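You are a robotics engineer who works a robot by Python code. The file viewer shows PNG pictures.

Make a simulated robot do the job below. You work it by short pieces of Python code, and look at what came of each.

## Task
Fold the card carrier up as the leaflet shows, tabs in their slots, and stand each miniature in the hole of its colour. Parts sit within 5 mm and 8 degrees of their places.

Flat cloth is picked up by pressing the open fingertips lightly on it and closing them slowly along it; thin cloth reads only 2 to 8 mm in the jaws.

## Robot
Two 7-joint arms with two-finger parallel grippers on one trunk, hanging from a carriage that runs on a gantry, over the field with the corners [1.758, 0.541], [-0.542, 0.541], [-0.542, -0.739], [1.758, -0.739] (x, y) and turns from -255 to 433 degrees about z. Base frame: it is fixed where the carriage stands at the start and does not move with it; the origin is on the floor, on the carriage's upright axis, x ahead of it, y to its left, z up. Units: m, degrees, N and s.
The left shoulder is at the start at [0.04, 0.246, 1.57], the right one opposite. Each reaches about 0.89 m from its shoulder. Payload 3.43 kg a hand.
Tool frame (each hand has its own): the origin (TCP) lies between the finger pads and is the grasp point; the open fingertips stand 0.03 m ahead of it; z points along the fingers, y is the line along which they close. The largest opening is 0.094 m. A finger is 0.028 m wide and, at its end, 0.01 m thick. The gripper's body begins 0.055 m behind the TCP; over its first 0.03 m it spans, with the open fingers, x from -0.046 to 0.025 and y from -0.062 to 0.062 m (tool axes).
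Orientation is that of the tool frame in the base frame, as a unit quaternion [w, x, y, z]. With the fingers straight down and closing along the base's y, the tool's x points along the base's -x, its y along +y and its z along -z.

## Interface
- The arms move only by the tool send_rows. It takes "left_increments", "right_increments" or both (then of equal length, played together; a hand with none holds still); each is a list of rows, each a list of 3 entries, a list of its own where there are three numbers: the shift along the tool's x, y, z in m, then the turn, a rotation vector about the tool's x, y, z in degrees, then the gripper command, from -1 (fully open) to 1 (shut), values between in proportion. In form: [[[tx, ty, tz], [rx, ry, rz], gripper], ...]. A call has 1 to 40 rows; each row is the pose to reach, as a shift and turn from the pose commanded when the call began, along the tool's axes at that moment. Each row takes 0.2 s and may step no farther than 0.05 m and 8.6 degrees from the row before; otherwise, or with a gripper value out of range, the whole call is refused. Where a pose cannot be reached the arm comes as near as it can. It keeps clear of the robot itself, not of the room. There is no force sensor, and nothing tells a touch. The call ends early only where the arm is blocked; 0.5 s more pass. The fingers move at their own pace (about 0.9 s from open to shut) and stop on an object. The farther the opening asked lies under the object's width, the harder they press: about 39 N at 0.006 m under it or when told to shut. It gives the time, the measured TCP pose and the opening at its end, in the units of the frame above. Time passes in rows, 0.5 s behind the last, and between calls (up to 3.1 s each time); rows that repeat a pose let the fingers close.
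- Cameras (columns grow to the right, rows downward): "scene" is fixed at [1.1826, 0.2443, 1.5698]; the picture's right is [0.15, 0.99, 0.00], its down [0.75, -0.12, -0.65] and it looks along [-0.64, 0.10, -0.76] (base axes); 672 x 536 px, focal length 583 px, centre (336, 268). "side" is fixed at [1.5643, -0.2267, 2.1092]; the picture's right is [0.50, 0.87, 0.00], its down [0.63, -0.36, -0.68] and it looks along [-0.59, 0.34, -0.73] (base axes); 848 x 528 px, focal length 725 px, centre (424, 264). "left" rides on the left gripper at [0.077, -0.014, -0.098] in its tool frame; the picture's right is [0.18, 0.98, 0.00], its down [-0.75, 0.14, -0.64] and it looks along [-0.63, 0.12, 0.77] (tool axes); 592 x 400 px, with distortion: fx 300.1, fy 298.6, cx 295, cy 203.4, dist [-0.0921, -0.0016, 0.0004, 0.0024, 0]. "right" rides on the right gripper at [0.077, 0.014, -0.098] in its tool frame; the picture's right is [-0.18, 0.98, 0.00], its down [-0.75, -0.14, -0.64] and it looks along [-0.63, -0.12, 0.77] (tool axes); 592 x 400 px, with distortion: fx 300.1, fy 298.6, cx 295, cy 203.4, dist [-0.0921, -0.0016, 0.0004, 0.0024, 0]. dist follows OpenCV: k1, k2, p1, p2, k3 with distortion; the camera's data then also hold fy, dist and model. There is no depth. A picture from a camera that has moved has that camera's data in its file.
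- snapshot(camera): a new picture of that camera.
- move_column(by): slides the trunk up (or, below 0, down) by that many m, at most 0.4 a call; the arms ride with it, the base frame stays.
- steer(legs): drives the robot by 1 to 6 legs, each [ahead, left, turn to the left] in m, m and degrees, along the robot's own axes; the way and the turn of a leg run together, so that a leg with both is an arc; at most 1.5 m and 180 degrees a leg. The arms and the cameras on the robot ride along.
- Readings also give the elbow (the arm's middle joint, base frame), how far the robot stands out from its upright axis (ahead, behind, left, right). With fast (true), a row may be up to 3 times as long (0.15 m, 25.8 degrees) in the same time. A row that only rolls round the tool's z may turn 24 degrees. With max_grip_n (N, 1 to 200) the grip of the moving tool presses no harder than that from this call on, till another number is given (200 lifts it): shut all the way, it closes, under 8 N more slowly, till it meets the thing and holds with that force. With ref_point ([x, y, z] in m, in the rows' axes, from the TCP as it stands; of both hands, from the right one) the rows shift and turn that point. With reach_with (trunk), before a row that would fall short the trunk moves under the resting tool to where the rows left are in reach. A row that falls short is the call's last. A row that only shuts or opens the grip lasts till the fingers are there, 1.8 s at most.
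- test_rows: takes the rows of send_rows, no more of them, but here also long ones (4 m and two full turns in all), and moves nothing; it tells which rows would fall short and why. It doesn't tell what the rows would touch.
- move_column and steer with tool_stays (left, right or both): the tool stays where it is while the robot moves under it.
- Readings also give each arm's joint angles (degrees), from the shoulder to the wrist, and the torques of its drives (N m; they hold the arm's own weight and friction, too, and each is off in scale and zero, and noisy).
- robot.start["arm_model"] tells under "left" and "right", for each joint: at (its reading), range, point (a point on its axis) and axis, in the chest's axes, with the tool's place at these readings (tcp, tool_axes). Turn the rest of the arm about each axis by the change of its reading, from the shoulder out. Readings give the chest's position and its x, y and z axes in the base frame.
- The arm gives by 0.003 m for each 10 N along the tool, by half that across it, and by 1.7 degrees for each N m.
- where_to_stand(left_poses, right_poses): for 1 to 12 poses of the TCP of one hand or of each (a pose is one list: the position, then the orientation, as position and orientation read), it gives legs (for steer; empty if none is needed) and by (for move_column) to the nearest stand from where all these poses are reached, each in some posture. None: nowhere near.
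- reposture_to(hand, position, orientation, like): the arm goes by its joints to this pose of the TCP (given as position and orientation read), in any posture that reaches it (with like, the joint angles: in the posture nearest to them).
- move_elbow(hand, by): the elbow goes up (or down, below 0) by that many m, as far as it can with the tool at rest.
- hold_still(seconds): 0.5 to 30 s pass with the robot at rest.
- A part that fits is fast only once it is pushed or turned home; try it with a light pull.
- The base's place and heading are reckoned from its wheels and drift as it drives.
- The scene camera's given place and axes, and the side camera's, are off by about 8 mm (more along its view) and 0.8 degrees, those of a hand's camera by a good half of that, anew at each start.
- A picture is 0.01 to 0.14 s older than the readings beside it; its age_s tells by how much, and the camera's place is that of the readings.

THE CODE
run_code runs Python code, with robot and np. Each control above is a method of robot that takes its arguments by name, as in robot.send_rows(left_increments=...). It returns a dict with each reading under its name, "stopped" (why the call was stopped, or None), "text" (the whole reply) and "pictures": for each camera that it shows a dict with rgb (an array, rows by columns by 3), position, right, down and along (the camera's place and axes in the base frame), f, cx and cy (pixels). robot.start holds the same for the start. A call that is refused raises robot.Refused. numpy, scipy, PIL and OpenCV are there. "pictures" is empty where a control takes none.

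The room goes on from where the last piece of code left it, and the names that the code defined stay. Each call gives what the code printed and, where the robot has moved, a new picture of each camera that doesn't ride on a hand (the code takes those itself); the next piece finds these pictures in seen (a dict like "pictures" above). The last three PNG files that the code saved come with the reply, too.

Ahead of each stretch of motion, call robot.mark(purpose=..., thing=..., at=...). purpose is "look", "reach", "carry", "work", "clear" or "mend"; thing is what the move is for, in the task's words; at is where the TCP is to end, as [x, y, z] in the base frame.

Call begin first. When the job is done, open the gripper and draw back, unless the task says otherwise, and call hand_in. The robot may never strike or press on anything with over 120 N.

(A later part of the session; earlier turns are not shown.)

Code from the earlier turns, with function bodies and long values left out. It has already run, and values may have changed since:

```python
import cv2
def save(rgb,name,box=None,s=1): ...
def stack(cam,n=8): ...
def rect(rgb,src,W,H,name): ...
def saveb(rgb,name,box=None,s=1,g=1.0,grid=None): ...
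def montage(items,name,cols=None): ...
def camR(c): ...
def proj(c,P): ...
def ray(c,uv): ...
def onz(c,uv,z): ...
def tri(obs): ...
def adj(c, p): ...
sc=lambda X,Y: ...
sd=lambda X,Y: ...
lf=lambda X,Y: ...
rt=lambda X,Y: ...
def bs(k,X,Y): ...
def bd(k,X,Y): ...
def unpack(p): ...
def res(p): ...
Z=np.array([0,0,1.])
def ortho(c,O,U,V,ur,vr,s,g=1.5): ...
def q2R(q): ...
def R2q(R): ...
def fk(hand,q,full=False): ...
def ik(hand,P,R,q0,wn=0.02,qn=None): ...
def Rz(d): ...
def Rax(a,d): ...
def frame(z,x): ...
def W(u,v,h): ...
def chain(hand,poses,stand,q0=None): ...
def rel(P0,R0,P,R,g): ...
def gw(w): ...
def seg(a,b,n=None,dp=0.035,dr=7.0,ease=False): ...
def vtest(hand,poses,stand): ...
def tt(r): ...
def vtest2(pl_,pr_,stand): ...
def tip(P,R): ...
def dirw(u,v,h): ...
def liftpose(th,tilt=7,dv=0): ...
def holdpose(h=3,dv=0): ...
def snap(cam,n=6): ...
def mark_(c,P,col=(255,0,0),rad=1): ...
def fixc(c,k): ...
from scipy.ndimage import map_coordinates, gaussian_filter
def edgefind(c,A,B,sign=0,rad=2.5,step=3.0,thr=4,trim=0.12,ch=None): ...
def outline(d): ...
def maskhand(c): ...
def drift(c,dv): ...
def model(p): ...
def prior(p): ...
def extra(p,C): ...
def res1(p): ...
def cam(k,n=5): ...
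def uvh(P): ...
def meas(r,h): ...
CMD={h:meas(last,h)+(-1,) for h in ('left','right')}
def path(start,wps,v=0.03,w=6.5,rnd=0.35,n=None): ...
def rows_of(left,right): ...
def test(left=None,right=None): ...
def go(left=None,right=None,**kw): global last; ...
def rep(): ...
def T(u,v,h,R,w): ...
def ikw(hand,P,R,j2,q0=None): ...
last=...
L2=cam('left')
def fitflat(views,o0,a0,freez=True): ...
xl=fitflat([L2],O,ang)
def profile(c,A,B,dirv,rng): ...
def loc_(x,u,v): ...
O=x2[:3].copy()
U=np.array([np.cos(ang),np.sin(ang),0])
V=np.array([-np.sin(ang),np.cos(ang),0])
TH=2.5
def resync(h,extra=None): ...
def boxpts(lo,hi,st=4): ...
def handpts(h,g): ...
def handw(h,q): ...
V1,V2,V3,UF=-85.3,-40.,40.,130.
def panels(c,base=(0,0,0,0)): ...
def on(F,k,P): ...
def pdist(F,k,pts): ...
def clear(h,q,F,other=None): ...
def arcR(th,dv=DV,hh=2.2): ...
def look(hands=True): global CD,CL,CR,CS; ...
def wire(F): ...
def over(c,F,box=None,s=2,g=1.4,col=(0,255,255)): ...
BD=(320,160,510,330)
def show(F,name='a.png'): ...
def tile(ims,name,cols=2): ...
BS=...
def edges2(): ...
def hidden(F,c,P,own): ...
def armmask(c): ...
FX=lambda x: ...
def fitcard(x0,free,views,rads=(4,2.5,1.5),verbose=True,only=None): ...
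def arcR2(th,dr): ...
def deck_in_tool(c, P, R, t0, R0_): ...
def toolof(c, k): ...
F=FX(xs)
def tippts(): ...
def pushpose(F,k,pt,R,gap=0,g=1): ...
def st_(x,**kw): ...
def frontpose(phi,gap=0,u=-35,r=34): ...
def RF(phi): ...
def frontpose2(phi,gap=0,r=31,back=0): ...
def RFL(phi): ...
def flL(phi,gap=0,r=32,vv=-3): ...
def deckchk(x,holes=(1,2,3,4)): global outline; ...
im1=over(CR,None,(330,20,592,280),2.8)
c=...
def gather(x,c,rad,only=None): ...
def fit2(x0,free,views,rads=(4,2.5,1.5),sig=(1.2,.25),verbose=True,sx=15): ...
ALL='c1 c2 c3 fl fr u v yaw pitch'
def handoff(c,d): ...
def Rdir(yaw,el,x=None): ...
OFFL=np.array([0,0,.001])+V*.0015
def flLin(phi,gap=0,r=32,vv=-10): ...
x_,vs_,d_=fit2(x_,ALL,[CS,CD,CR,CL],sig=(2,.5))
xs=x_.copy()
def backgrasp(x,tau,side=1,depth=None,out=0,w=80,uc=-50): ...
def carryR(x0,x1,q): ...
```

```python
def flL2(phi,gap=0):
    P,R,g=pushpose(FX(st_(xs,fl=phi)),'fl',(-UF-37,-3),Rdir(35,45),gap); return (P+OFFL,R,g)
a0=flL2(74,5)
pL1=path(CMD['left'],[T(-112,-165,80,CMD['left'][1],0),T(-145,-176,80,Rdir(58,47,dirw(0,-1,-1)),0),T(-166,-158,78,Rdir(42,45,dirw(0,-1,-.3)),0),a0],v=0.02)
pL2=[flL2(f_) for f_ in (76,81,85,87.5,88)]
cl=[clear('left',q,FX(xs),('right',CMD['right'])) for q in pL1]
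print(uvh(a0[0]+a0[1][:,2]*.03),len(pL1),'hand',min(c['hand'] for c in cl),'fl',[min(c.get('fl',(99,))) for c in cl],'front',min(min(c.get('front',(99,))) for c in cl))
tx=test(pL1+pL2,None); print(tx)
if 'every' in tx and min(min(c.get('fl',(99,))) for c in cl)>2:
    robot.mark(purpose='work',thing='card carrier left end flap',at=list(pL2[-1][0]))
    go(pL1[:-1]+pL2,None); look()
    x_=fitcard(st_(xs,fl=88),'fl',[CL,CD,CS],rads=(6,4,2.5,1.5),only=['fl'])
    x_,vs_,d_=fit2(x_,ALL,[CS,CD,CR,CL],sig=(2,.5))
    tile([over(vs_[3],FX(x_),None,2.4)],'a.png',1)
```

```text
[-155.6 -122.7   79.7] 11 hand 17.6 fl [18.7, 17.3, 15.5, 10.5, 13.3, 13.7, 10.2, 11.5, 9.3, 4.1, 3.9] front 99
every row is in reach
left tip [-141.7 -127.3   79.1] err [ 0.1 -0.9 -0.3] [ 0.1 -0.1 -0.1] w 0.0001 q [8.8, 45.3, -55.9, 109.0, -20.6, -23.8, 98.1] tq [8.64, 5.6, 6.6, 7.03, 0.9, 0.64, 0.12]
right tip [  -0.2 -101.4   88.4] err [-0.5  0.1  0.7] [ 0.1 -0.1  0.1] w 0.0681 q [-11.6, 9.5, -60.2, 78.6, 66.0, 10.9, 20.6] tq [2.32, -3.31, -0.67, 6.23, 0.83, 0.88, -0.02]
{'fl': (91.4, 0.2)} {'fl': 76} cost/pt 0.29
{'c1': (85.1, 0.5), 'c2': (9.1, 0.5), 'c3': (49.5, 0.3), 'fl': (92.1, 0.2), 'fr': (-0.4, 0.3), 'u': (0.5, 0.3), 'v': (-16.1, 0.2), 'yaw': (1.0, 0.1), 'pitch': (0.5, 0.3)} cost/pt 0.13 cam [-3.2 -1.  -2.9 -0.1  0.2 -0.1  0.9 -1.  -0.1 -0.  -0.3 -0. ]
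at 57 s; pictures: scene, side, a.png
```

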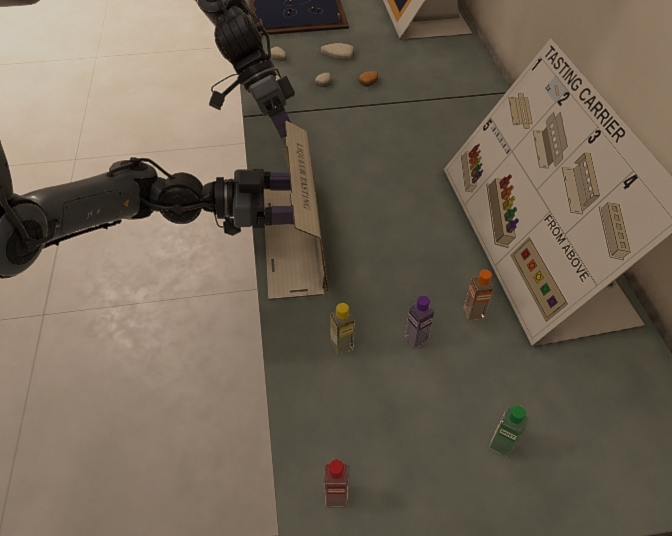

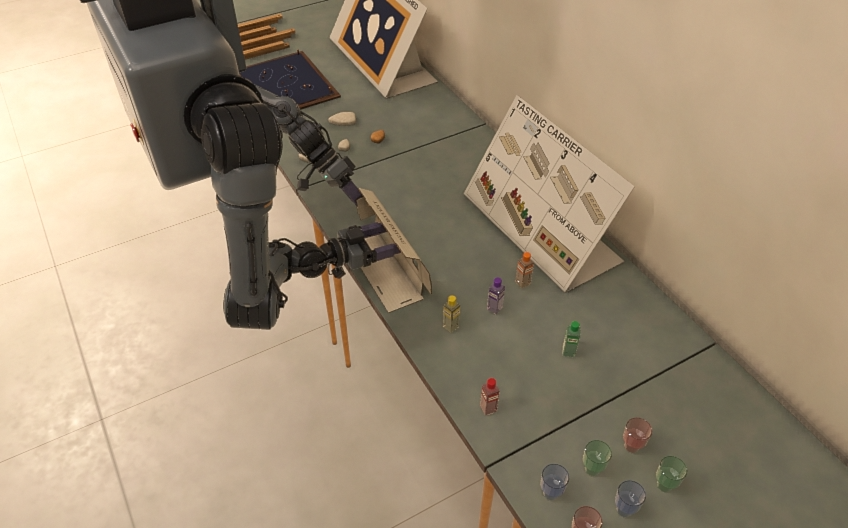

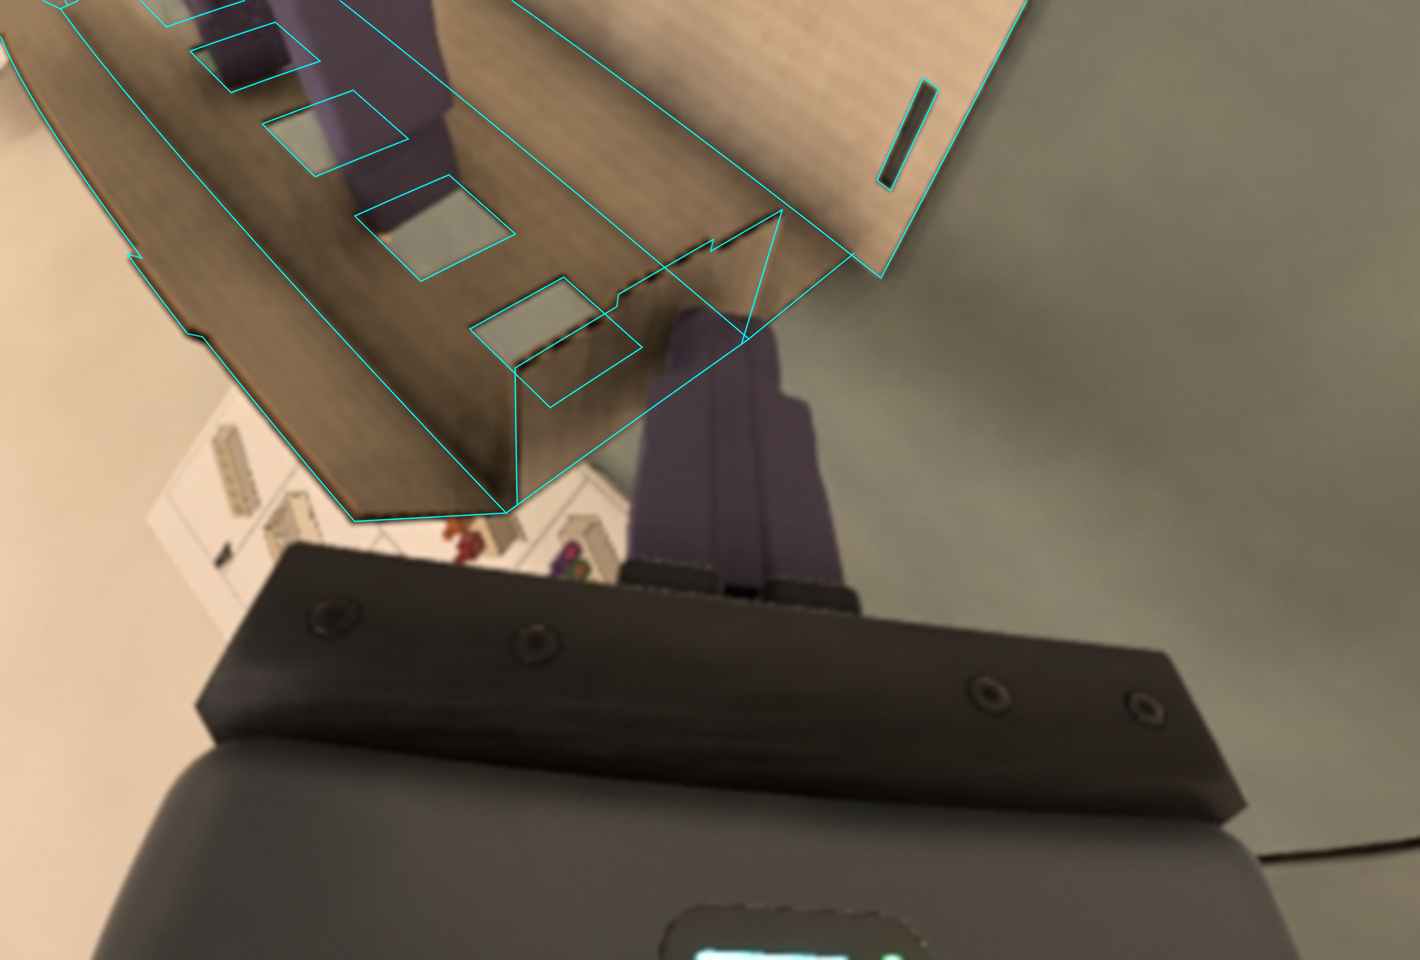

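```python
pL=[flL2(85),flL2(79),flL2(74,2)]
robot.mark(purpose='clear',thing='card carrier left end flap',at=list(pL[-1][0]))
go(pL,None); look()
x_=fitcard(st_(x_,fl=89),'fl',[CL,CD,CS],rads=(6,4,2.5,1.5),only=['fl'])
x_,vs_,d_=fit2(x_,ALL,[CS,CD,CR,CL],sig=(2,.5))
fit2(x_,'c1 c2 c3 fl',[CL],sig=(3,1));
tile([over(vs_[3],FX(x_),(150,0,450,250),4)],'a.png',1)
```

```text
left tip [-151.9 -124.6   80.1] err [ 0.8 -1.1  0.4] [ 0.1 -0.1 -0.1] w 0.0001 q [8.9, 46.5, -55.3, 108.9, -21.3, -22.4, 98.6] tq [9.54, 5.33, 6.91, 6.6, 0.74, 0.68, 0.13]
right tip [  -0.2 -101.4   88.4] err [-0.5  0.1  0.7] [ 0.1 -0.1  0.1] w 0.0681 q [-11.6, 9.5, -60.2, 78.6, 66.0, 10.9, 20.6] tq [1.39, -4.15, -0.32, 6.49, 1.03, 0.67, -0.08]
{'fl': (89.8, 0.1)} {'fl': 74} cost/pt 0.27
{'c1': (85.0, 0.5), 'c2': (9.1, 0.5), 'c3': (49.6, 0.3), 'fl': (92.2, 0.2), 'fr': (-0.4, 0.3), 'u': (0.5, 0.3), 'v': (-16.1, 0.2), 'yaw': (1.0, 0.1), 'pitch': (0.6, 0.3)} cost/pt 0.12 cam [-3.2 -0.9 -2.7 -0.   0.2 -0.2  0.9 -1.5 -2.  -0.1 -0.1  0.1]
{'c1': (83.6, 1.1), 'c2': (9.9, 1.3), 'c3': (49.5, 0.3), 'fl': (92.1, 0.3)} cost/pt 0.08 cam [-0.2  0.5 -0.8  0.4  0.2 -0. ]
at 58 s; pictures: scene, side, a.png
```

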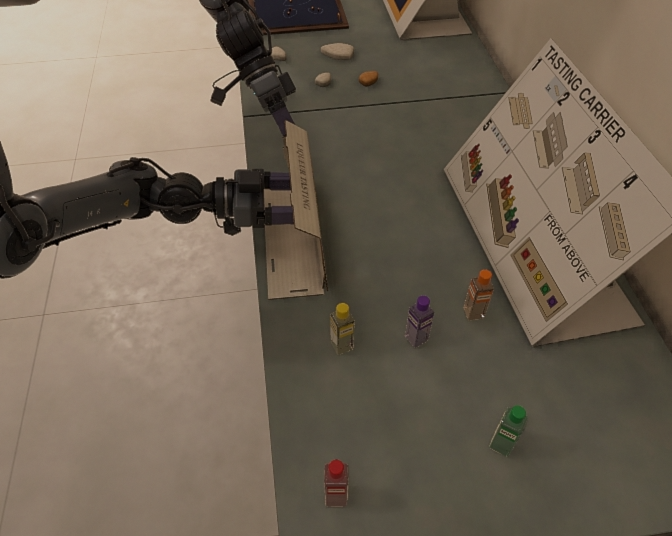

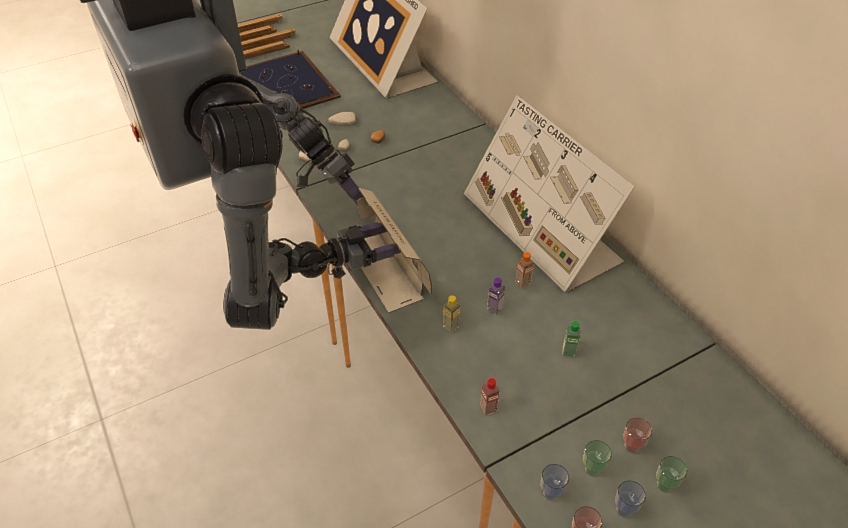

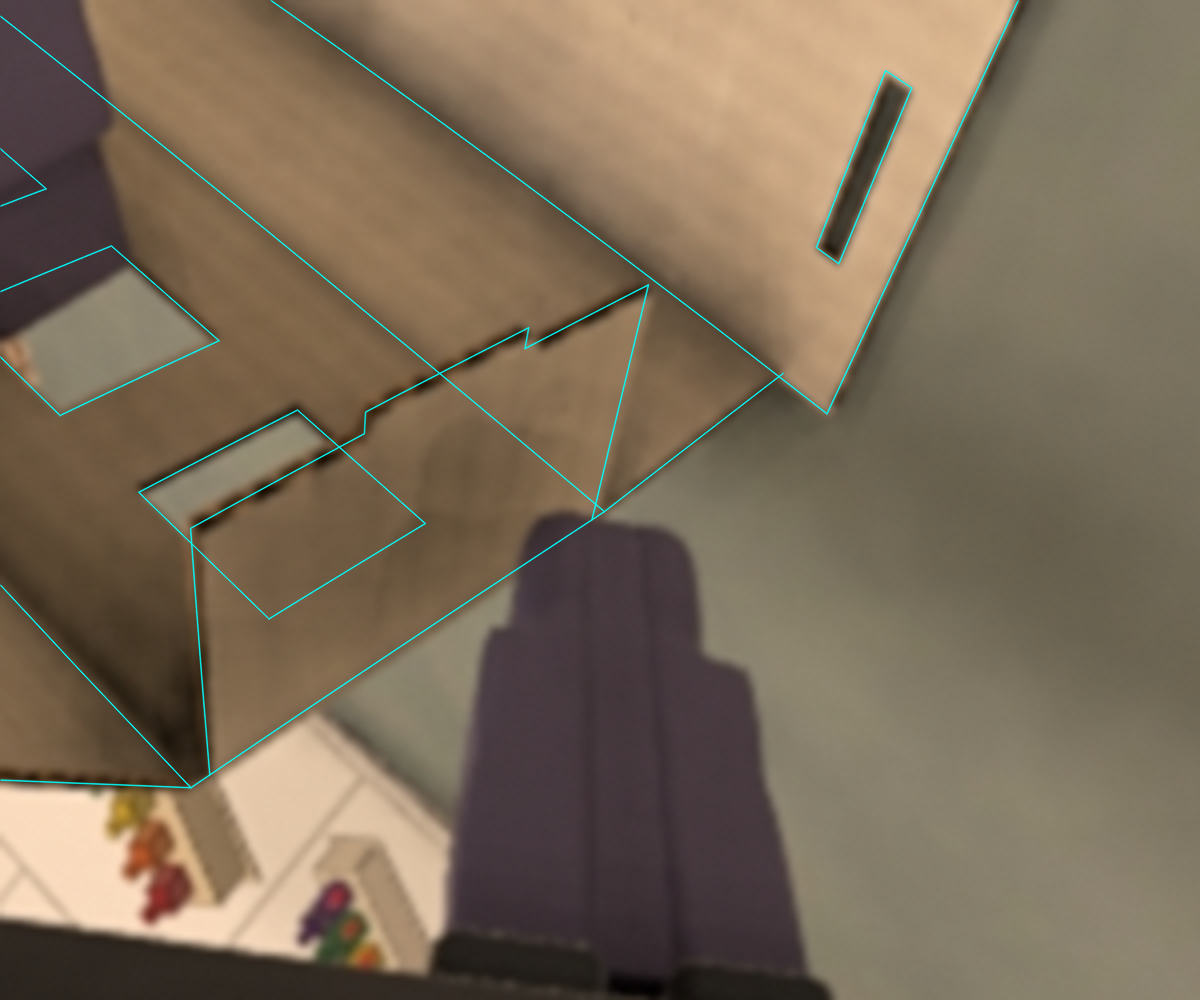

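```python
import matplotlib; matplotlib.use('Agg'); import matplotlib.pyplot as plt
def prof(c,F,k,a,b,axis,rng):
    ds=np.arange(*rng); g=np.asarray(c['rgb'],float)[...,0]; out=[]
    for d in ds:
        P=np.array(a,float)+np.outer(np.linspace(0,1,40),np.subtract(b,a)); P[:,axis]+=d
        q=proj(c,on(F,k,P))-.5; out.append(map_coordinates(g,[q[:,1],q[:,0]],order=3).mean())
    return ds,np.array(out)
F=FX(x_); c=vs_[3]
fig,ax=plt.subplots(2,2,figsize=(13,8))
for a,b in [((-177.1,-11,0),(-177.1,11,0)),((-174.1,-34,0),(-174.1,-15,0)),((-174.1,15,0),(-174.1,34,0))]: ax[0,0].plot(*prof(c,F,'fl',a,b,2,(-6,6,.1)))
ax[0,0].set_title('flap free edge, across thickness (+ is inward)')
ax[0,1].plot(*prof(c,F,'base',(-130,-137,TH/2),(-130,-115,TH/2),0,(-15,8,.1))); ax[0,1].set_title('slot')
ax[1,0].plot(*prof(c,F,'deck',(-100,-12,TH/2),(-100,12,TH/2),0,(0,60,.1))); ax[1,0].set_title('hole')
ax[1,1].plot(*prof(c,F,'back',(-130,-80,TH/2),(-130,-62,TH/2),0,(-6,6,.1))); ax[1,1].set_title('back wall end')
for a in ax.flat: a.grid(True)
plt.tight_layout(); plt.savefig('a.png',dpi=90); plt.close()
```

```text
Traceback (most recent call last):
  File "code57", line 2, in <module>
    import matplotlib; matplotlib.use('Agg'); import matplotlib.pyplot as plt
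    ^^^^^^^^^^^^^^^^^
ModuleNotFoundError: No module named 'matplotlib'
at 58 s; pictures: none, as the robot has not moved
```

```python
def prof(c,F,k,a,b,axis,rng):
    ds=np.arange(*rng); g=np.asarray(c['rgb'],float)[...,0]; out=[]
    for d in ds:
        P=np.array(a,float)+np.outer(np.linspace(0,1,40),np.subtract(b,a)); P[:,axis]+=d
        q=proj(c,on(F,k,P))-.5; out.append(map_coordinates(g,[q[:,1],q[:,0]],order=3).mean())
    return ' '.join('%g:%d'%(round(d,2),o) for d,o in zip(ds,out))
F=FX(x_); c=vs_[3]
for a,b in [((-177.1,-11,0),(-177.1,11,0)),((-174.1,-34,0),(-174.1,-15,0))]: print('flap',prof(c,F,'fl',a,b,2,(-4,4.1,.4)))
print('side',prof(c,F,'fl',(-150,36.2,0),(-172,35.4,0),2,(-4,4.1,.4)))
print('slot',prof(c,F,'base',(-130,-137,TH/2),(-130,-115,TH/2),0,(-4,4.1,.4)))
print('baseend',prof(c,F,'base',(-141,-137,TH/2),(-141,-115,TH/2),0,(-4,4.1,.4)))
print('hole2 edge',prof(c,F,'deck',(-85,-12,TH/2),(-85,12,TH/2),0,(-4,4.1,.4)))
print('back end',prof(c,F,'back',(-130,-80,TH/2),(-130,-62,TH/2),0,(-4,4.1,.4)))
c=L2; 
for s in (-1,): print('flat slot',prof(c,{'b':(Rz(np.degrees(xl[3])),xl[:3])},'b',(-130,-137,0),(-130,-115,0),0,(-4,4.1,.4)))
print('flat front slot',prof(c,{'b':(Rz(np.degrees(xl[3])),xl[:3])},'b',(-80,-165.7,0),(-60,-165.7,0),1,(-4,4.1,.4)))
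```

```text
flap -4:96 -3.6:96 -3.2:97 -2.8:98 -2.4:98 -2:93 -1.6:83 -1.2:69 -0.8:55 -0.4:47 -0:50 0.4:59 0.8:72 1.2:82 1.6:88 2:91 2.4:91 2.8:91 3.2:91 3.6:91 4:91
flap -4:99 -3.6:101 -3.2:102 -2.8:103 -2.4:102 -2:96 -1.6:83 -1.2:66 -0.8:48 -0.4:38 -0:39 0.4:50 0.8:63 1.2:74 1.6:82 2:86 2.4:87 2.8:87 3.2:87 3.6:88 4:88
side -4:90 -3.6:90 -3.2:91 -2.8:90 -2.4:87 -2:81 -1.6:73 -1.2:64 -0.8:59 -0.4:59 -0:63 0.4:67 0.8:69 1.2:68 1.6:66 2:63 2.4:61 2.8:61 3.2:61 3.6:62 4:62
slot -4:150 -3.6:147 -3.2:137 -2.8:120 -2.4:97 -2:73 -1.6:56 -1.2:48 -0.8:46 -0.4:46 -0:45 0.4:42 0.8:40 1.2:48 1.6:68 2:95 2.4:121 2.8:139 3.2:148 3.6:151 4:151
baseend -4:78 -3.6:77 -3.2:76 -2.8:75 -2.4:73 -2:70 -1.6:65 -1.2:60 -0.8:61 -0.4:76 -0:100 0.4:124 0.8:140 1.2:147 1.6:149 2:149 2.4:148 2.8:148 3.2:148 3.6:148 4:149
hole2 edge -4:105 -3.6:105 -3.2:103 -2.8:99 -2.4:90 -2:77 -1.6:61 -1.2:47 -0.8:40 -0.4:44 -0:55 0.4:66 0.8:75 1.2:80 1.6:83 2:83 2.4:83 2.8:83 3.2:83 3.6:83 4:83
back end -4:62 -3.6:62 -3.2:62 -2.8:62 -2.4:61 -2:60 -1.6:57 -1.2:54 -0.8:54 -0.4:58 -0:66 0.4:75 0.8:82 1.2:86 1.6:88 2:89 2.4:88 2.8:88 3.2:87 3.6:87 4:86
flat slot -4:135 -3.6:132 -3.2:125 -2.8:112 -2.4:95 -2:76 -1.6:59 -1.2:48 -0.8:41 -0.4:37 -0:34 0.4:30 0.8:32 1.2:43 1.6:62 2:85 2.4:106 2.8:123 3.2:135 3.6:140 4:142
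flat front slot -4:135 -3.6:128 -3.2:116 -2.8:100 -2.4:83 -2:68 -1.6:57 -1.2:49 -0.8:43 -0.4:37 -0:33 0.4:34 0.8:46 1.2:65 1.6:88 2:109 2.4:126 2.8:137 3.2:143 3.6:145 4:145
at 58 s; pictures: none, as the robot has not moved
```

```python
xs=st_(x_,fl=91.7); x1=st_(xs,c1=90,c2=22)
TAU=42
sm=lambda s:s*s*(3-2*s)
pR=[carryR(xs,xs+(x1-xs)*sm(i/8),CMD['right']) for i in range(1,9)]
def offs(q,o): return (q[0]+o,q[1],q[2])
pre=offs(backgrasp(x1,TAU,1,out=28,w=82),OFFL)
pL=path(CMD['left'],[T(-182,-105,105,Rdir(15,32),0),T(-165,-55,140,frame(dirw(.3,-.15,-.9),-V),30),offs(backgrasp(x1,TAU,1,out=45,w=82),OFFL-U*.015+V*.01),pre],v=0.03)
print(len(pL),test(pL,pR)[:200])
for i,q in enumerate(pL):
    xx=xs+(x1-xs)*sm(min(i+1,8)/8); print(uvh(q[0]+q[1][:,2]*.03),clear('left',q,FX(xx),('right',pR[min(i,7)])))
g0=backgrasp(x1,TAU,1,w=82); print('grasp',uvh(g0[0]+g0[1][:,2]*.03),clear('left',g0,FX(x1),('right',pR[-1])))
q=pR[-1]; print('camera',[uvh(q[0]+q[1]@np.array(a)/1000) for a in [(87,14,-101),(87,14,-90),(106,14,-113)]])
```

```text
13 every row is in reach
[-155.9 -121.4   82.4] {'deck': (21.3, 72.2), 'fl': (14.8, 61.3), 'table': 72.0, 'hand': 101.2}
[-164.8 -115.6   90. ] {'fl': (23.9, 72.8), 'table': 80.9, 'hand': 110.7}
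[-173.8 -108.9   98.7] {'table': 90.9, 'hand': 120.4}
[-177.7  -99.4  107.8] {'table': 100.9, 'hand': 125.6}
[-175.5  -86.6  117.4] {'table': 110.0, 'hand': 125.2}
[-170.7  -72.3  127.5] {'table': 119.0, 'hand': 124.2}
[-161.5  -62.7  134.1] {'table': 124.5, 'hand': 119.3}
[-144.5  -61.7  134.5] {'table': 124.0, 'hand': 102.2}
[-120.8  -68.   129.6] {'table': 119.0, 'hand': 75.1}
[-96.2 -75.1 124.2] {'table': 115.0, 'hand': 51.3}
[-73.5 -84.3 117.1] {'table': 109.7, 'hand': 35.3}
[-55.2 -95.6 107.7] {'deck': (19.1, 86.5), 'table': 101.7, 'hand': 25.4}
[ -50.1 -101.4  102.6] {'deck': (11.7, 78.8), 'front': (22.8, 78.7), 'table': 96.6, 'hand': 24.0}
grasp [ -49.9 -114.9   76.3] {'back': (22.8, 100.7), 'deck': (-1.2, 50.5), 'front': (20.9, 50.7), 'fl': (23.2, 57.0), 'table': 70.3, 'hand': 20.6}
camera [array([ -13.9, -225.9,  -29.2]), array([ -13.9, -215.2,  -26.8]), array([ -14. , -233.4,  -50.4])]
at 58 s; pictures: scene, side
```

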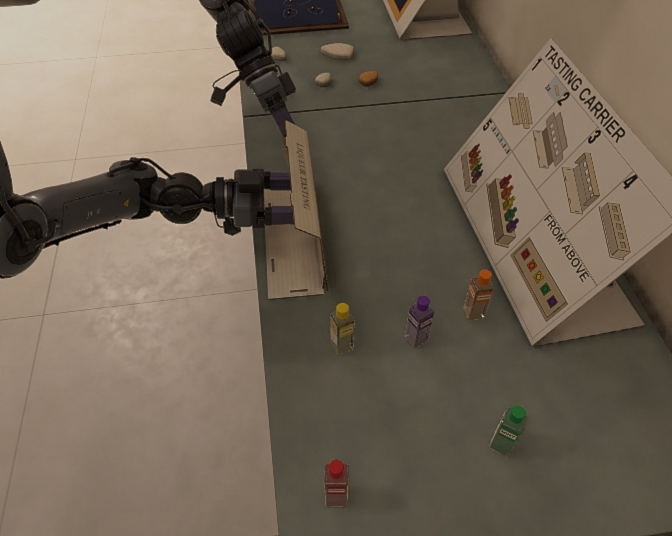

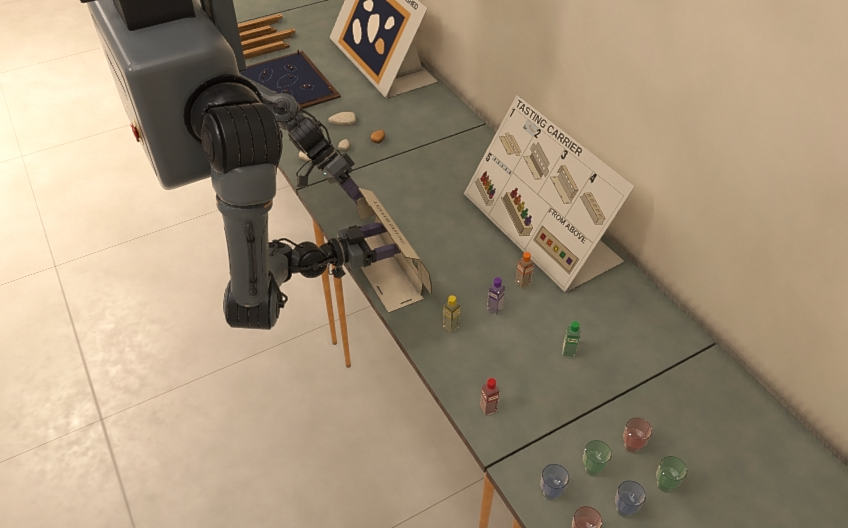

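```python
P,R=meas(last,'right'); box=(205,195,275,255); s=12
im=over(CS,None,box,s,2.0)
for a,col in [((77,14,-98),(255,0,0)),((87,14,-90),(0,255,0)),((87,14,-101),(0,255,255)),((106,14,-113),(255,255,0))]:
    q=(proj(CS,P+R@np.array(a)/1000)[0]-box[:2])*s; cv2.circle(im,(int(q[0]),int(q[1])),4,col,-1)
P,R=meas(last,'left'); box=(195,60,265,120)
im2=over(CS,None,box,s,2.0)
for a,col in [((77,-14,-98),(255,0,0)),((87,-14,-90),(0,255,0)),((87,-14,-101),(0,255,255)),((106,-14,-113),(255,255,0))]:
    q=(proj(CS,P+R@np.array(a)/1000)[0]-box[:2])*s; cv2.circle(im2,(int(q[0]),int(q[1])),4,col,-1)
tile([im,im2],'a.png')
```

```text
at 58 s; pictures: a.png
```

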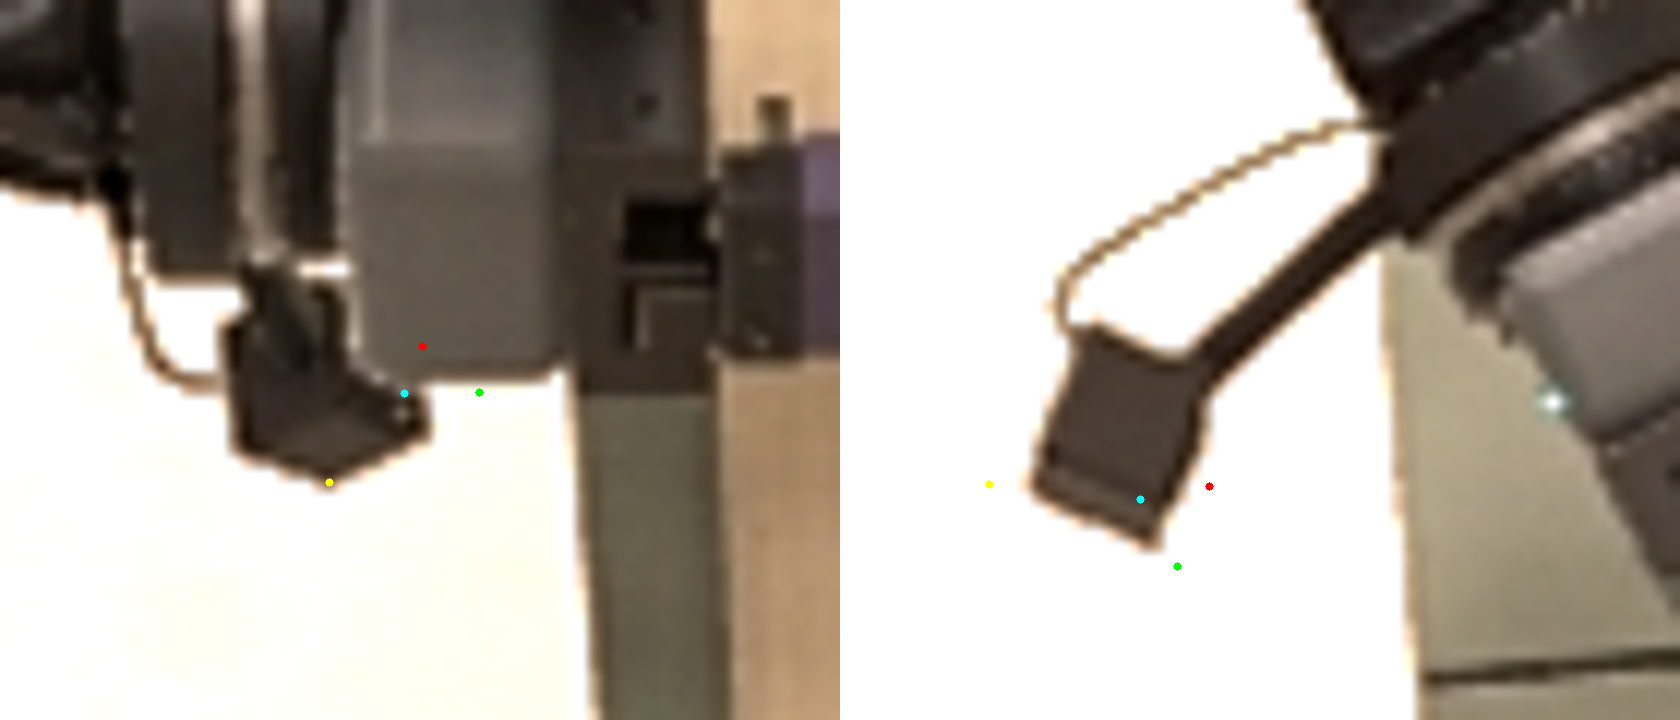

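```python
robot.mark(purpose='reach',thing='card carrier deck',at=list(pL[-1][0]))
go(pL,pR); look()
xs=fitcard(x1,'c1 c2 c3 u v yaw pitch',[CS,CD,CR],rads=(6,4,2.5))
xs,vs_,d_=fit2(xs,ALL,[CS,CD,CR,CL],sig=(2,.5))
print('left sees',uvh(O+handoff(CL,d_[6:]))-uvh(O),'right',uvh(O+handoff(CR,d_[:6]))-uvh(O))
deckchk(xs,(0,1,2,3,4))
tile([over(CS,FX(xs),BS,3.1,1.6),over(CD,FX(xs),BD,3.8,1.2),over(vs_[3],FX(xs),None,1.25),over(vs_[2],FX(xs),None,1.25)],'a.png')
```

```text
left tip [ -50.3 -102.2  102.1] err [-0.1 -0.9 -0.5] [0.1 0.2 0.3] w 0.0815 q [69.6, -9.3, -106.0, 46.5, -81.9, 14.6, 144.2] tq [21.88, -2.75, 7.43, 0.31, -0.48, 0.27, 0.1]
right tip [  -0.4 -117.7   84.4] err [-1.  -0.1 -0.2] [-0.2 -0.1  0. ] w 0.0681 q [-11.9, -4.9, -45.2, 52.9, 69.7, 45.4, 34.2] tq [2.25, -6.61, -1.21, 5.35, 1.74, 1.17, -0.06]
{'c1': (101.4, 0.5), 'c2': (8.9, 0.6), 'c3': (50.9, 0.8), 'u': (1.3, 0.1), 'v': (-5.5, 0.2), 'yaw': (0.9, 0.1), 'pitch': (1.7, 0.2)} {'base': 56, 'front': 72, 'back': 8, 'deck': 42, 'fr': 21, 'fl': 6} cost/pt 0.22
{'c1': (101.8, 0.5), 'c2': (9.6, 0.6), 'c3': (49.7, 0.5), 'fl': (91.8, 0.9), 'fr': (-0.1, 0.5), 'u': (0.3, 0.3), 'v': (-5.6, 0.2), 'yaw': (1.0, 0.1), 'pitch': (0.8, 0.3)} cost/pt 0.09 cam [-0.6 -1.2 -3.2  0.1 -0.2  0.  -1.3  1.  -1.5 -0.   0.2 -0. ]
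left sees [-1.3 -0.8 -1.6] right [-0.   1.   3.3]
Traceback (most recent call last):
  File "code61", line 7, in <module>
    deckchk(xs,(0,1,2,3,4))
    ~~~~~~~^^^^^^^^^^^^^^^^
  File "code46", line 7, in deckchk
    try: return deck_in_tool(CR,*toolof(CR,'right'),on(FX(x),'deck',[(0,0,TH/2)])[0],FX(x)['deck'][0])
                ~~~~~~~~~~~~^^^^^^^^^^^^^^^^^^^^^^^^^^^^^^^^^^^^^^^^^^^^^^^^^^^^^^^^^^^^^^^^^^^^^^^^^^
  File "code35", line 17, in deck_in_tool
    x=least_squares(r,x,x_scale=.001,loss='cauchy').x
      ~~~~~~~~~~~~~^^^^^^^^^^^^^^^^^^^^^^^^^^^^^^^^
  File "code35", line 16, in r
    Rm,t=pose(x); return np.concatenate([((proj(c,t+p_@Rm.T)-q)*nn).sum(1)/.5 for p_,q,nn in obs])
                         ~~~~~~~~~~~~~~^^^^^^^^^^^^^^^^^^^^^^^^^^^^^^^^^^^^^^^^^^^^^^^^^^^^^^^^^^^
ValueError: need at least one array to concatenate
at 61 s; pictures: scene, side
```

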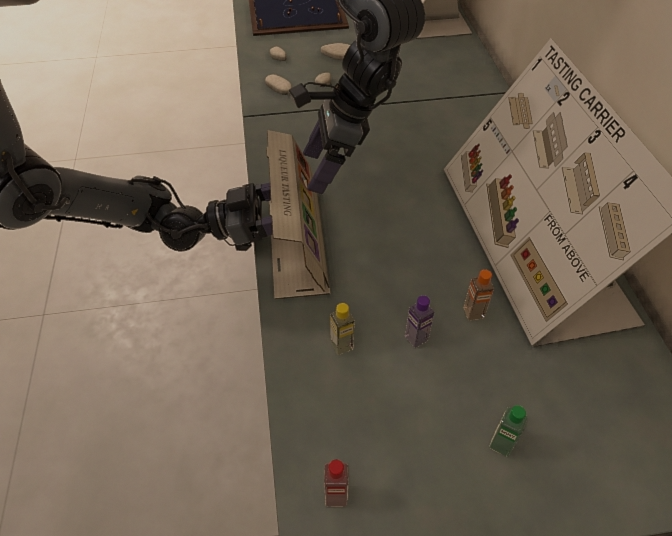

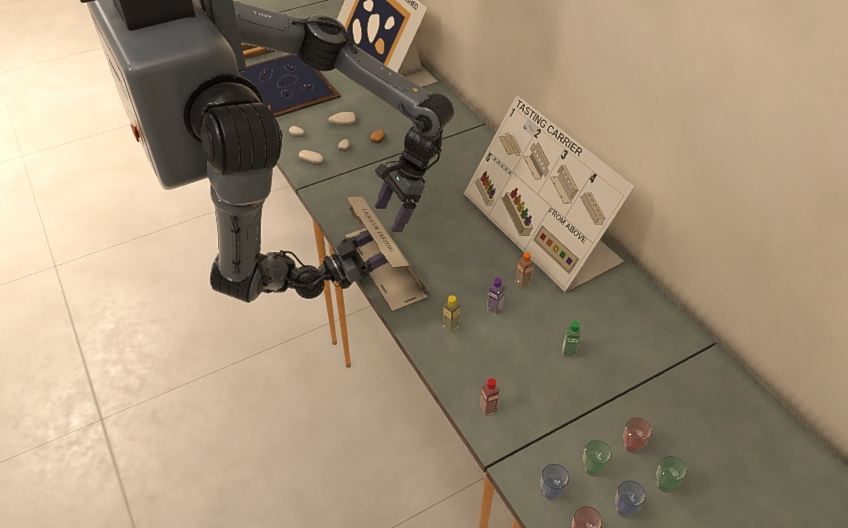

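```python
tile([over(CS,FX(xs),BS,3.1,1.6),over(CD,FX(xs),BD,3.8,1.2),over(vs_[3],FX(xs),None,1.25),over(vs_[2],FX(xs),None,1.25,2.0)],'a.png')
print(last['text'])
```

```text
t: 61.4
left_position: [0.4085, 0.345, 0.9279]
left_orientation: [-0.159, -0.676, 0.703, -0.151]
left_width: 0.0815
left_joint angles: [69.6, -9.3, -106.0, 46.5, -81.9, 14.6, 144.2]
left_joint torques: [21.88, -2.75, 7.43, 0.31, -0.48, 0.27, 0.1]
left_elbow: [0.2166, 0.2872, 1.2852]
right_position: [0.455, 0.2845, 0.8765]
right_orientation: [0.568, -0.427, 0.456, 0.536]
right_width: 0.0681
right_joint angles: [-11.9, -4.9, -45.2, 52.9, 69.7, 45.4, 34.2]
right_joint torques: [2.25, -6.61, -1.21, 5.35, 1.74, 1.17, -0.06]
right_elbow: [0.5703, -0.0682, 1.0785]
left joints allow a turn about the tool's z of: [350.0, -30.0]
right joints allow a turn about the tool's z of: [120.0, -210.0]
trunk travel left (down, up): [-0.563, 0.218]
robot x, y, heading: [0.3761, -0.0589, 89.8]
stands out: [0.565, 0.094, 0.312, 0.311]
chest position: [0.3746, -0.0574, 1.4093]
chest axes: [[0.0037, 1.0, 0.0], [-1.0, 0.0037, 0.0001], [0.0001, 0.0, 1.0]]
at 61 s; pictures: a.png
```

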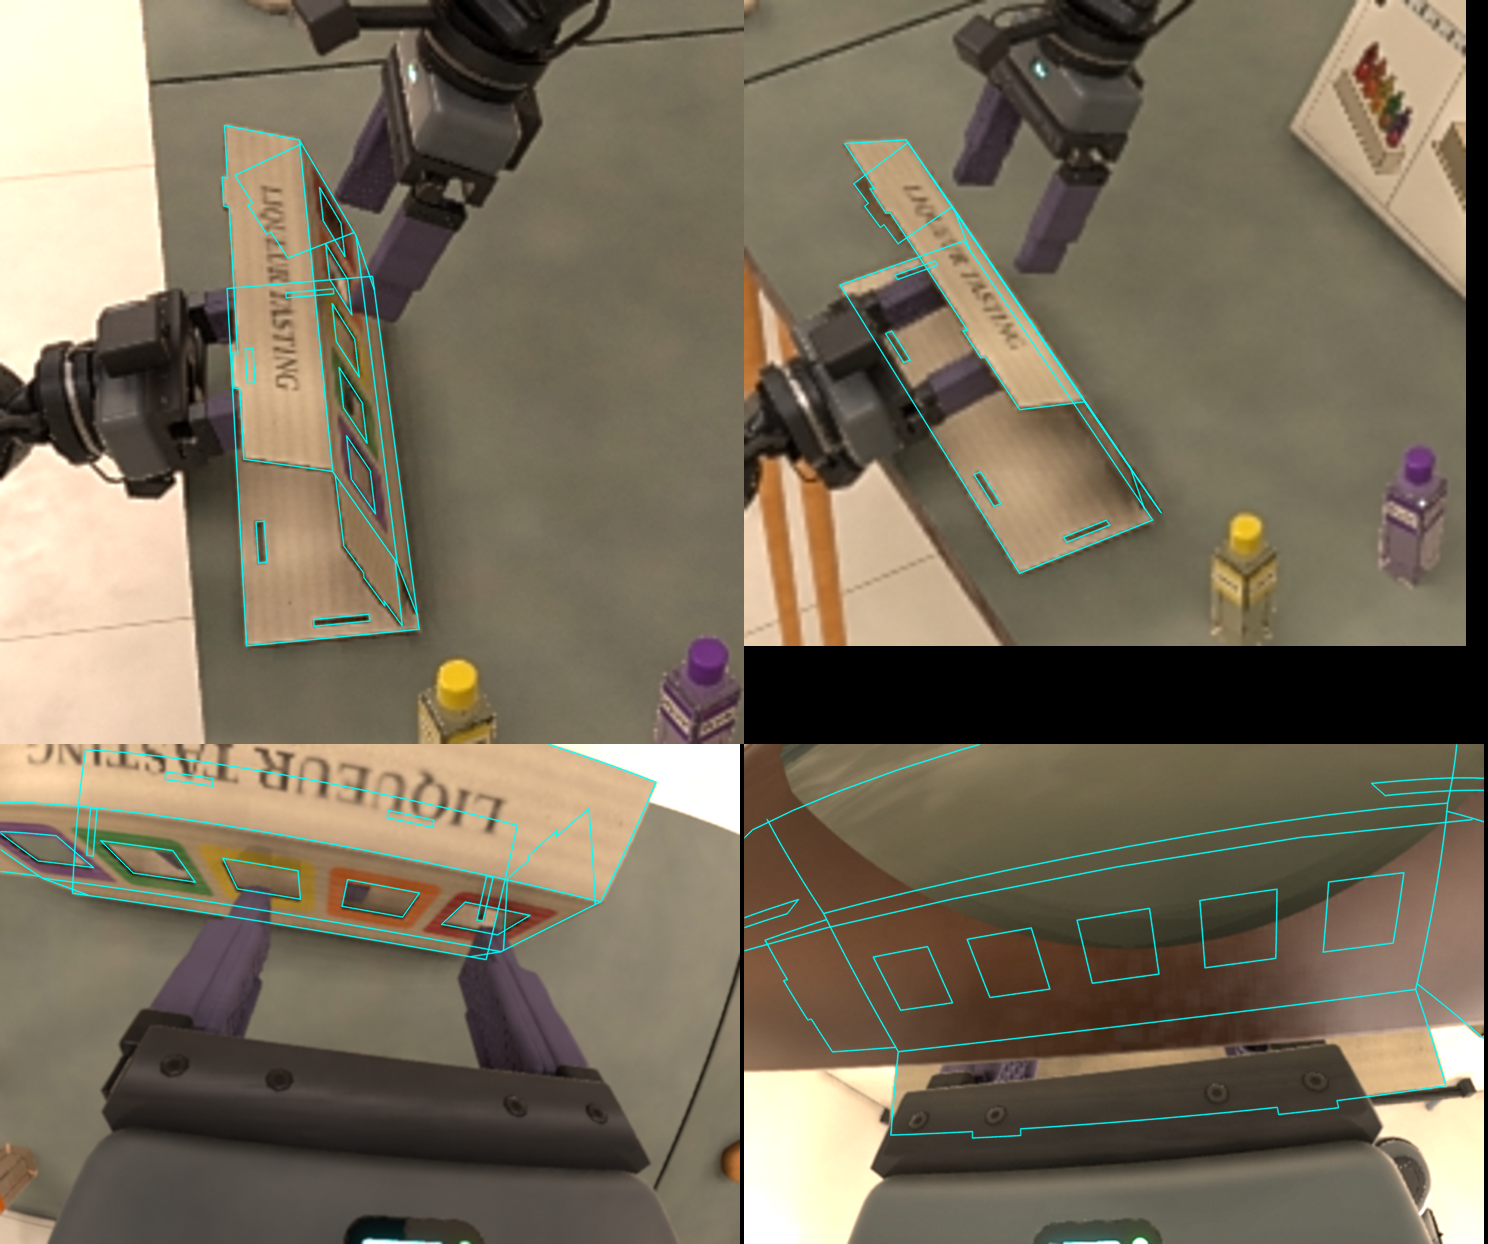

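```python
def tohand(q,c,c2):
    """pose planned in the fitted frame -> pose in this hand's own frame"""
    D_=camR(c)@camR(c2).T; return (c['position']+D_@(q[0]-c2['position']),D_@q[1],q[2])
g0=tohand(backgrasp(xs,TAU,1,w=81),CL,vs_[3]); g1=tohand(backgrasp(xs,TAU,1,out=14,w=81),CL,vs_[3])
e=meas(last,'left')[0]-CMD['left'][0]; print(uvh(g0[0]+g0[1][:,2]*.03))
pL=seg(CMD['left'],g1,3)+seg(g1,g0,4,ease=True)
tx=test(pL,None); print(tx)
if 'every' in tx:
    robot.mark(purpose='reach',thing='card carrier deck',at=list(g0[0]))
    go(pL,None); look()
    x_,vs_,d_=fit2(xs,'c1 c2 c3 u v yaw',[CS,CD,CL],sig=(2,.5))
    tile([over(CL,None,(130,60,460,230),4.2),over(CS,None,(260,130,350,230),7,1.8)],'a.png',1)
```

```text
[ -50.8 -114.6   74. ]
every row is in reach
left tip [ -50.3 -113.6   73.4] err [ 0.6  1.1 -0.6] [-0.   0.2 -0.2] w 0.0815 q [68.5, -11.2, -113.5, 44.7, -76.5, 19.6, 145.0] tq [21.04, -3.1, 6.48, -0.22, -0.48, 0.39, 0.08]
right tip [  -0.1 -117.6   84.1] err [-0.7 -0.1 -0.5] [-0.2 -0.1  0. ] w 0.0681 q [-11.8, -5.2, -44.9, 52.3, 69.6, 45.7, 34.5] tq [2.23, -6.81, -1.35, 5.77, 1.74, 1.36, -0.04]
{'c1': (102.1, 0.5), 'c2': (9.2, 0.6), 'c3': (49.9, 0.4), 'u': (0.6, 0.2), 'v': (-5.6, 0.2), 'yaw': (1.0, 0.1)} cost/pt 0.07 cam [-1.3 -0.2 -1.6  0.1  0.  -0.1]
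at 63 s; pictures: scene, side, a.png
```

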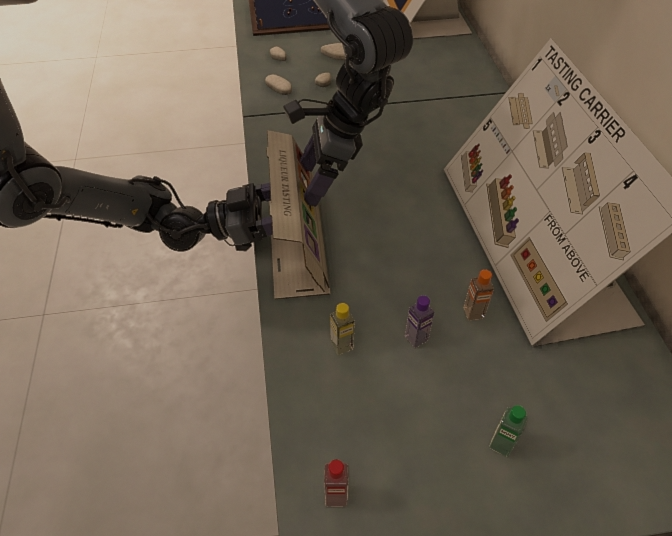

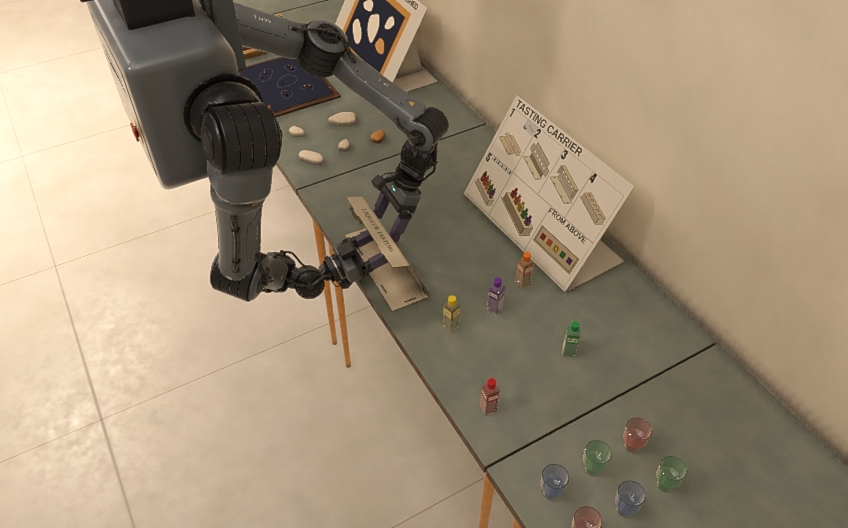

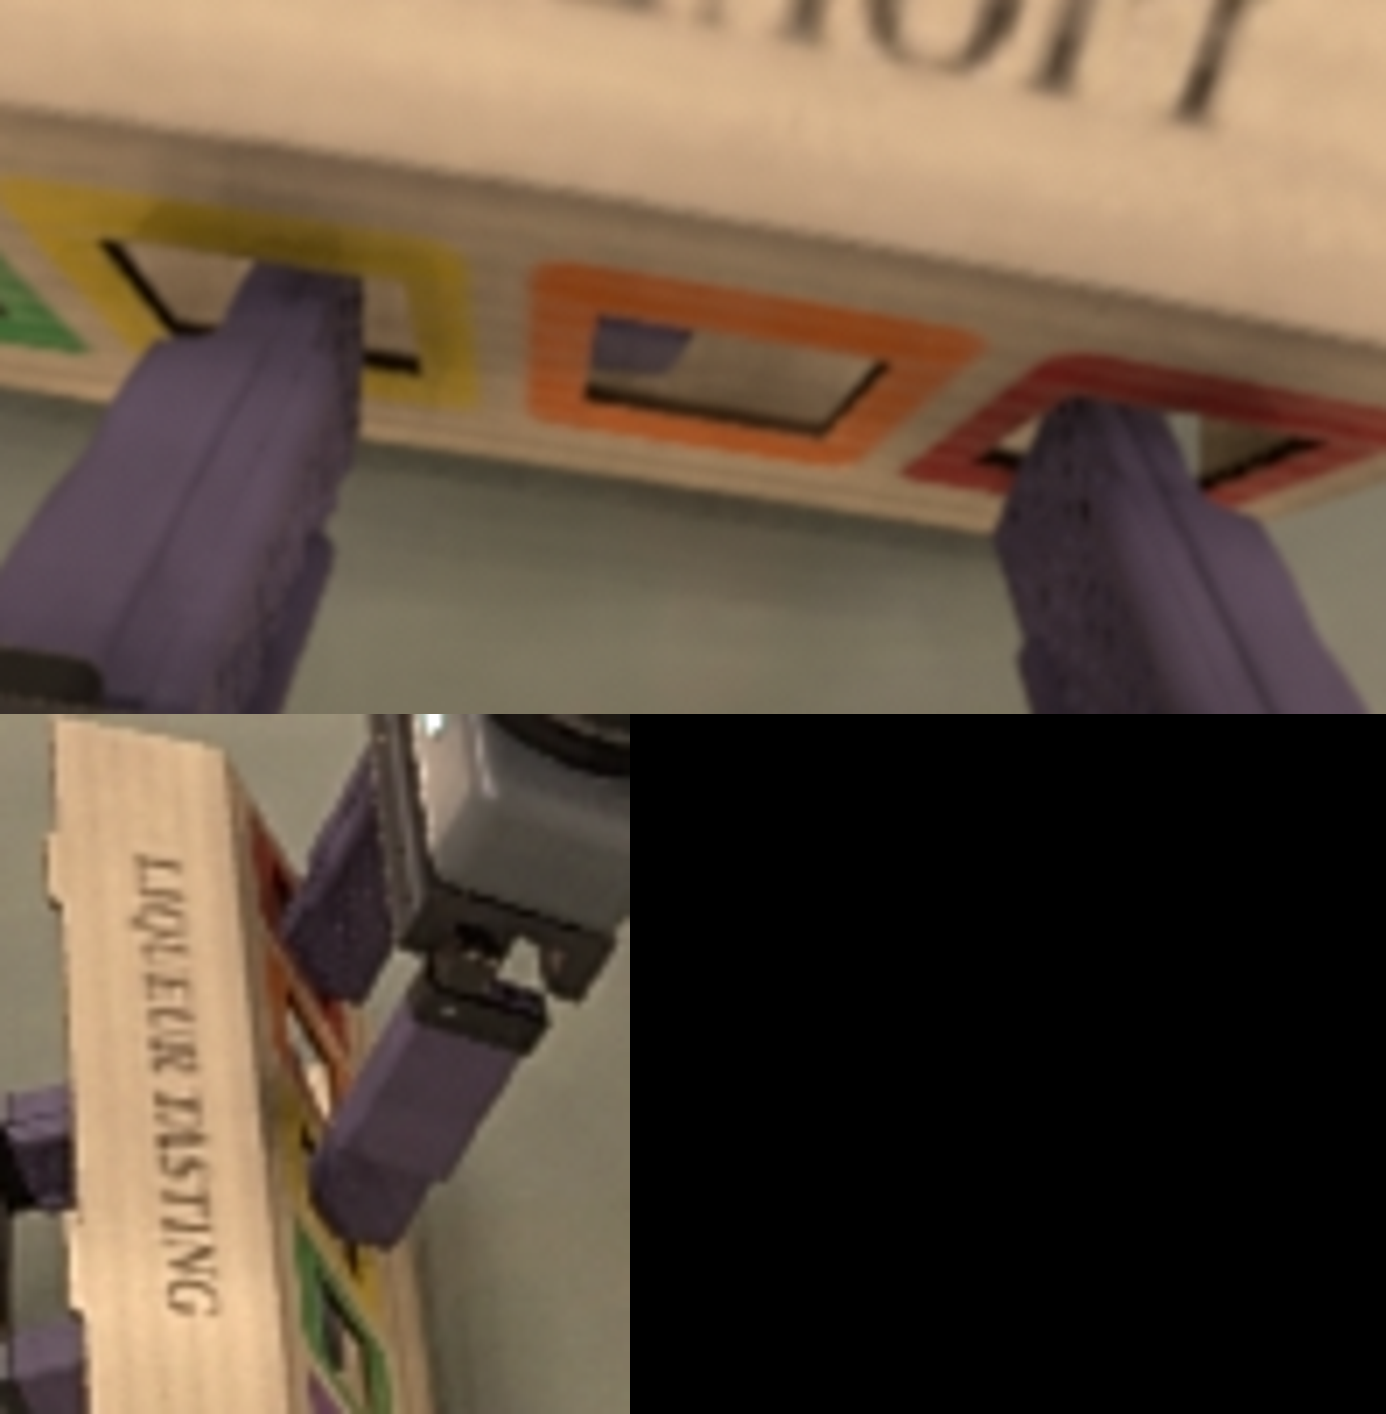

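```python
P,R,_=CMD['left']
robot.mark(purpose='reach',thing='card carrier deck',at=list(P))
go([(P,R,gw(60))]*4,None,max_grip_n=30)
def flRin(x,gap,r=33,w=80):
    F=FX(st_(x,fl=90)); Rk,t=F['deck']; u_=Rk[:,0]
    R=Rax(u_,78)@frame(-Z,np.cross(u_,Z)); c=on(F,'fl',[(-UF-r,-2,TH/2+gap+10+w/2)])[0]
    return (c-R[:,2]*.03,R,gw(w))
xs=x_.copy(); a1=flRin(xs,4.5)
P,R,_=CMD['right']; b=(P-V*.03,Rax(U,-8)@R,gw(80))
pR=[(P,R,gw(80))]*3+path((P,R,gw(80)),[b,(a1[0]+U*.04-V*.008,a1[1],a1[2]),a1],v=0.018)
print(uvh(a1[0]+a1[1][:,2]*.03),test(None,pR)[:200])
for q in pR[3:]: print(uvh(q[0]+q[1][:,2]*.03),clear('right',q,FX(xs),('left',(CMD['left'][0],CMD['left'][1],gw(68)))))
```

```text
left tip [ -50.3 -113.4   73.6] err [ 0.6  1.4 -0.5] [-0.3  0.1 -0.2] w 0.0682 q [68.5, -11.3, -113.6, 44.6, -76.5, 19.7, 144.9] tq [21.17, -4.52, 7.46, 0.05, -0.05, 0.69, 0.14]
right tip [  -0.1 -116.3   84.1] err [-0.8  1.2 -0.5] [-0.1 -0.  -0. ] w 0.0681 q [-11.8, -5.2, -44.8, 52.3, 69.7, 45.8, 34.5] tq [2.57, -7.87, -3.02, 5.47, 0.9, 1.55, -0.09]
[ -73.3 -147.2   69.4] every row is in reach
[   0.6 -122.7   84. ] {'deck': (1.3, 79.7), 'front': (22.6, 49.9), 'table': -44.0, 'hand': 22.7}
[  -0.4 -135.6   81.9] {'deck': (13.1, 90.2), 'front': (24.1, 58.1), 'table': 45.5, 'hand': 26.1}
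[  -5.4 -145.3   79. ] {'deck': (22.1, 97.4), 'table': 60.5, 'hand': 35.5}
[ -14.6 -150.3   75.6] {'table': 61.4, 'hand': 31.6}
[ -26.4 -152.6   72.2] {'table': 58.3, 'hand': 26.3}
[ -39.5 -153.    70.1] {'table': 56.4, 'hand': 23.6}
[ -54.1 -151.    69.4] {'fl': (17.1, 55.1), 'table': 55.8, 'hand': 21.0}
[ -68.2 -148.2   69.4] {'deck': (24.9, 92.0), 'fl': (3.1, 49.6), 'table': 55.8, 'hand': 18.9}
[ -73.3 -147.2   69.4] {'deck': (23.9, 90.9), 'fl': (-0.7, 48.4), 'table': 55.8, 'hand': 20.1}
at 65 s; pictures: scene, side
```

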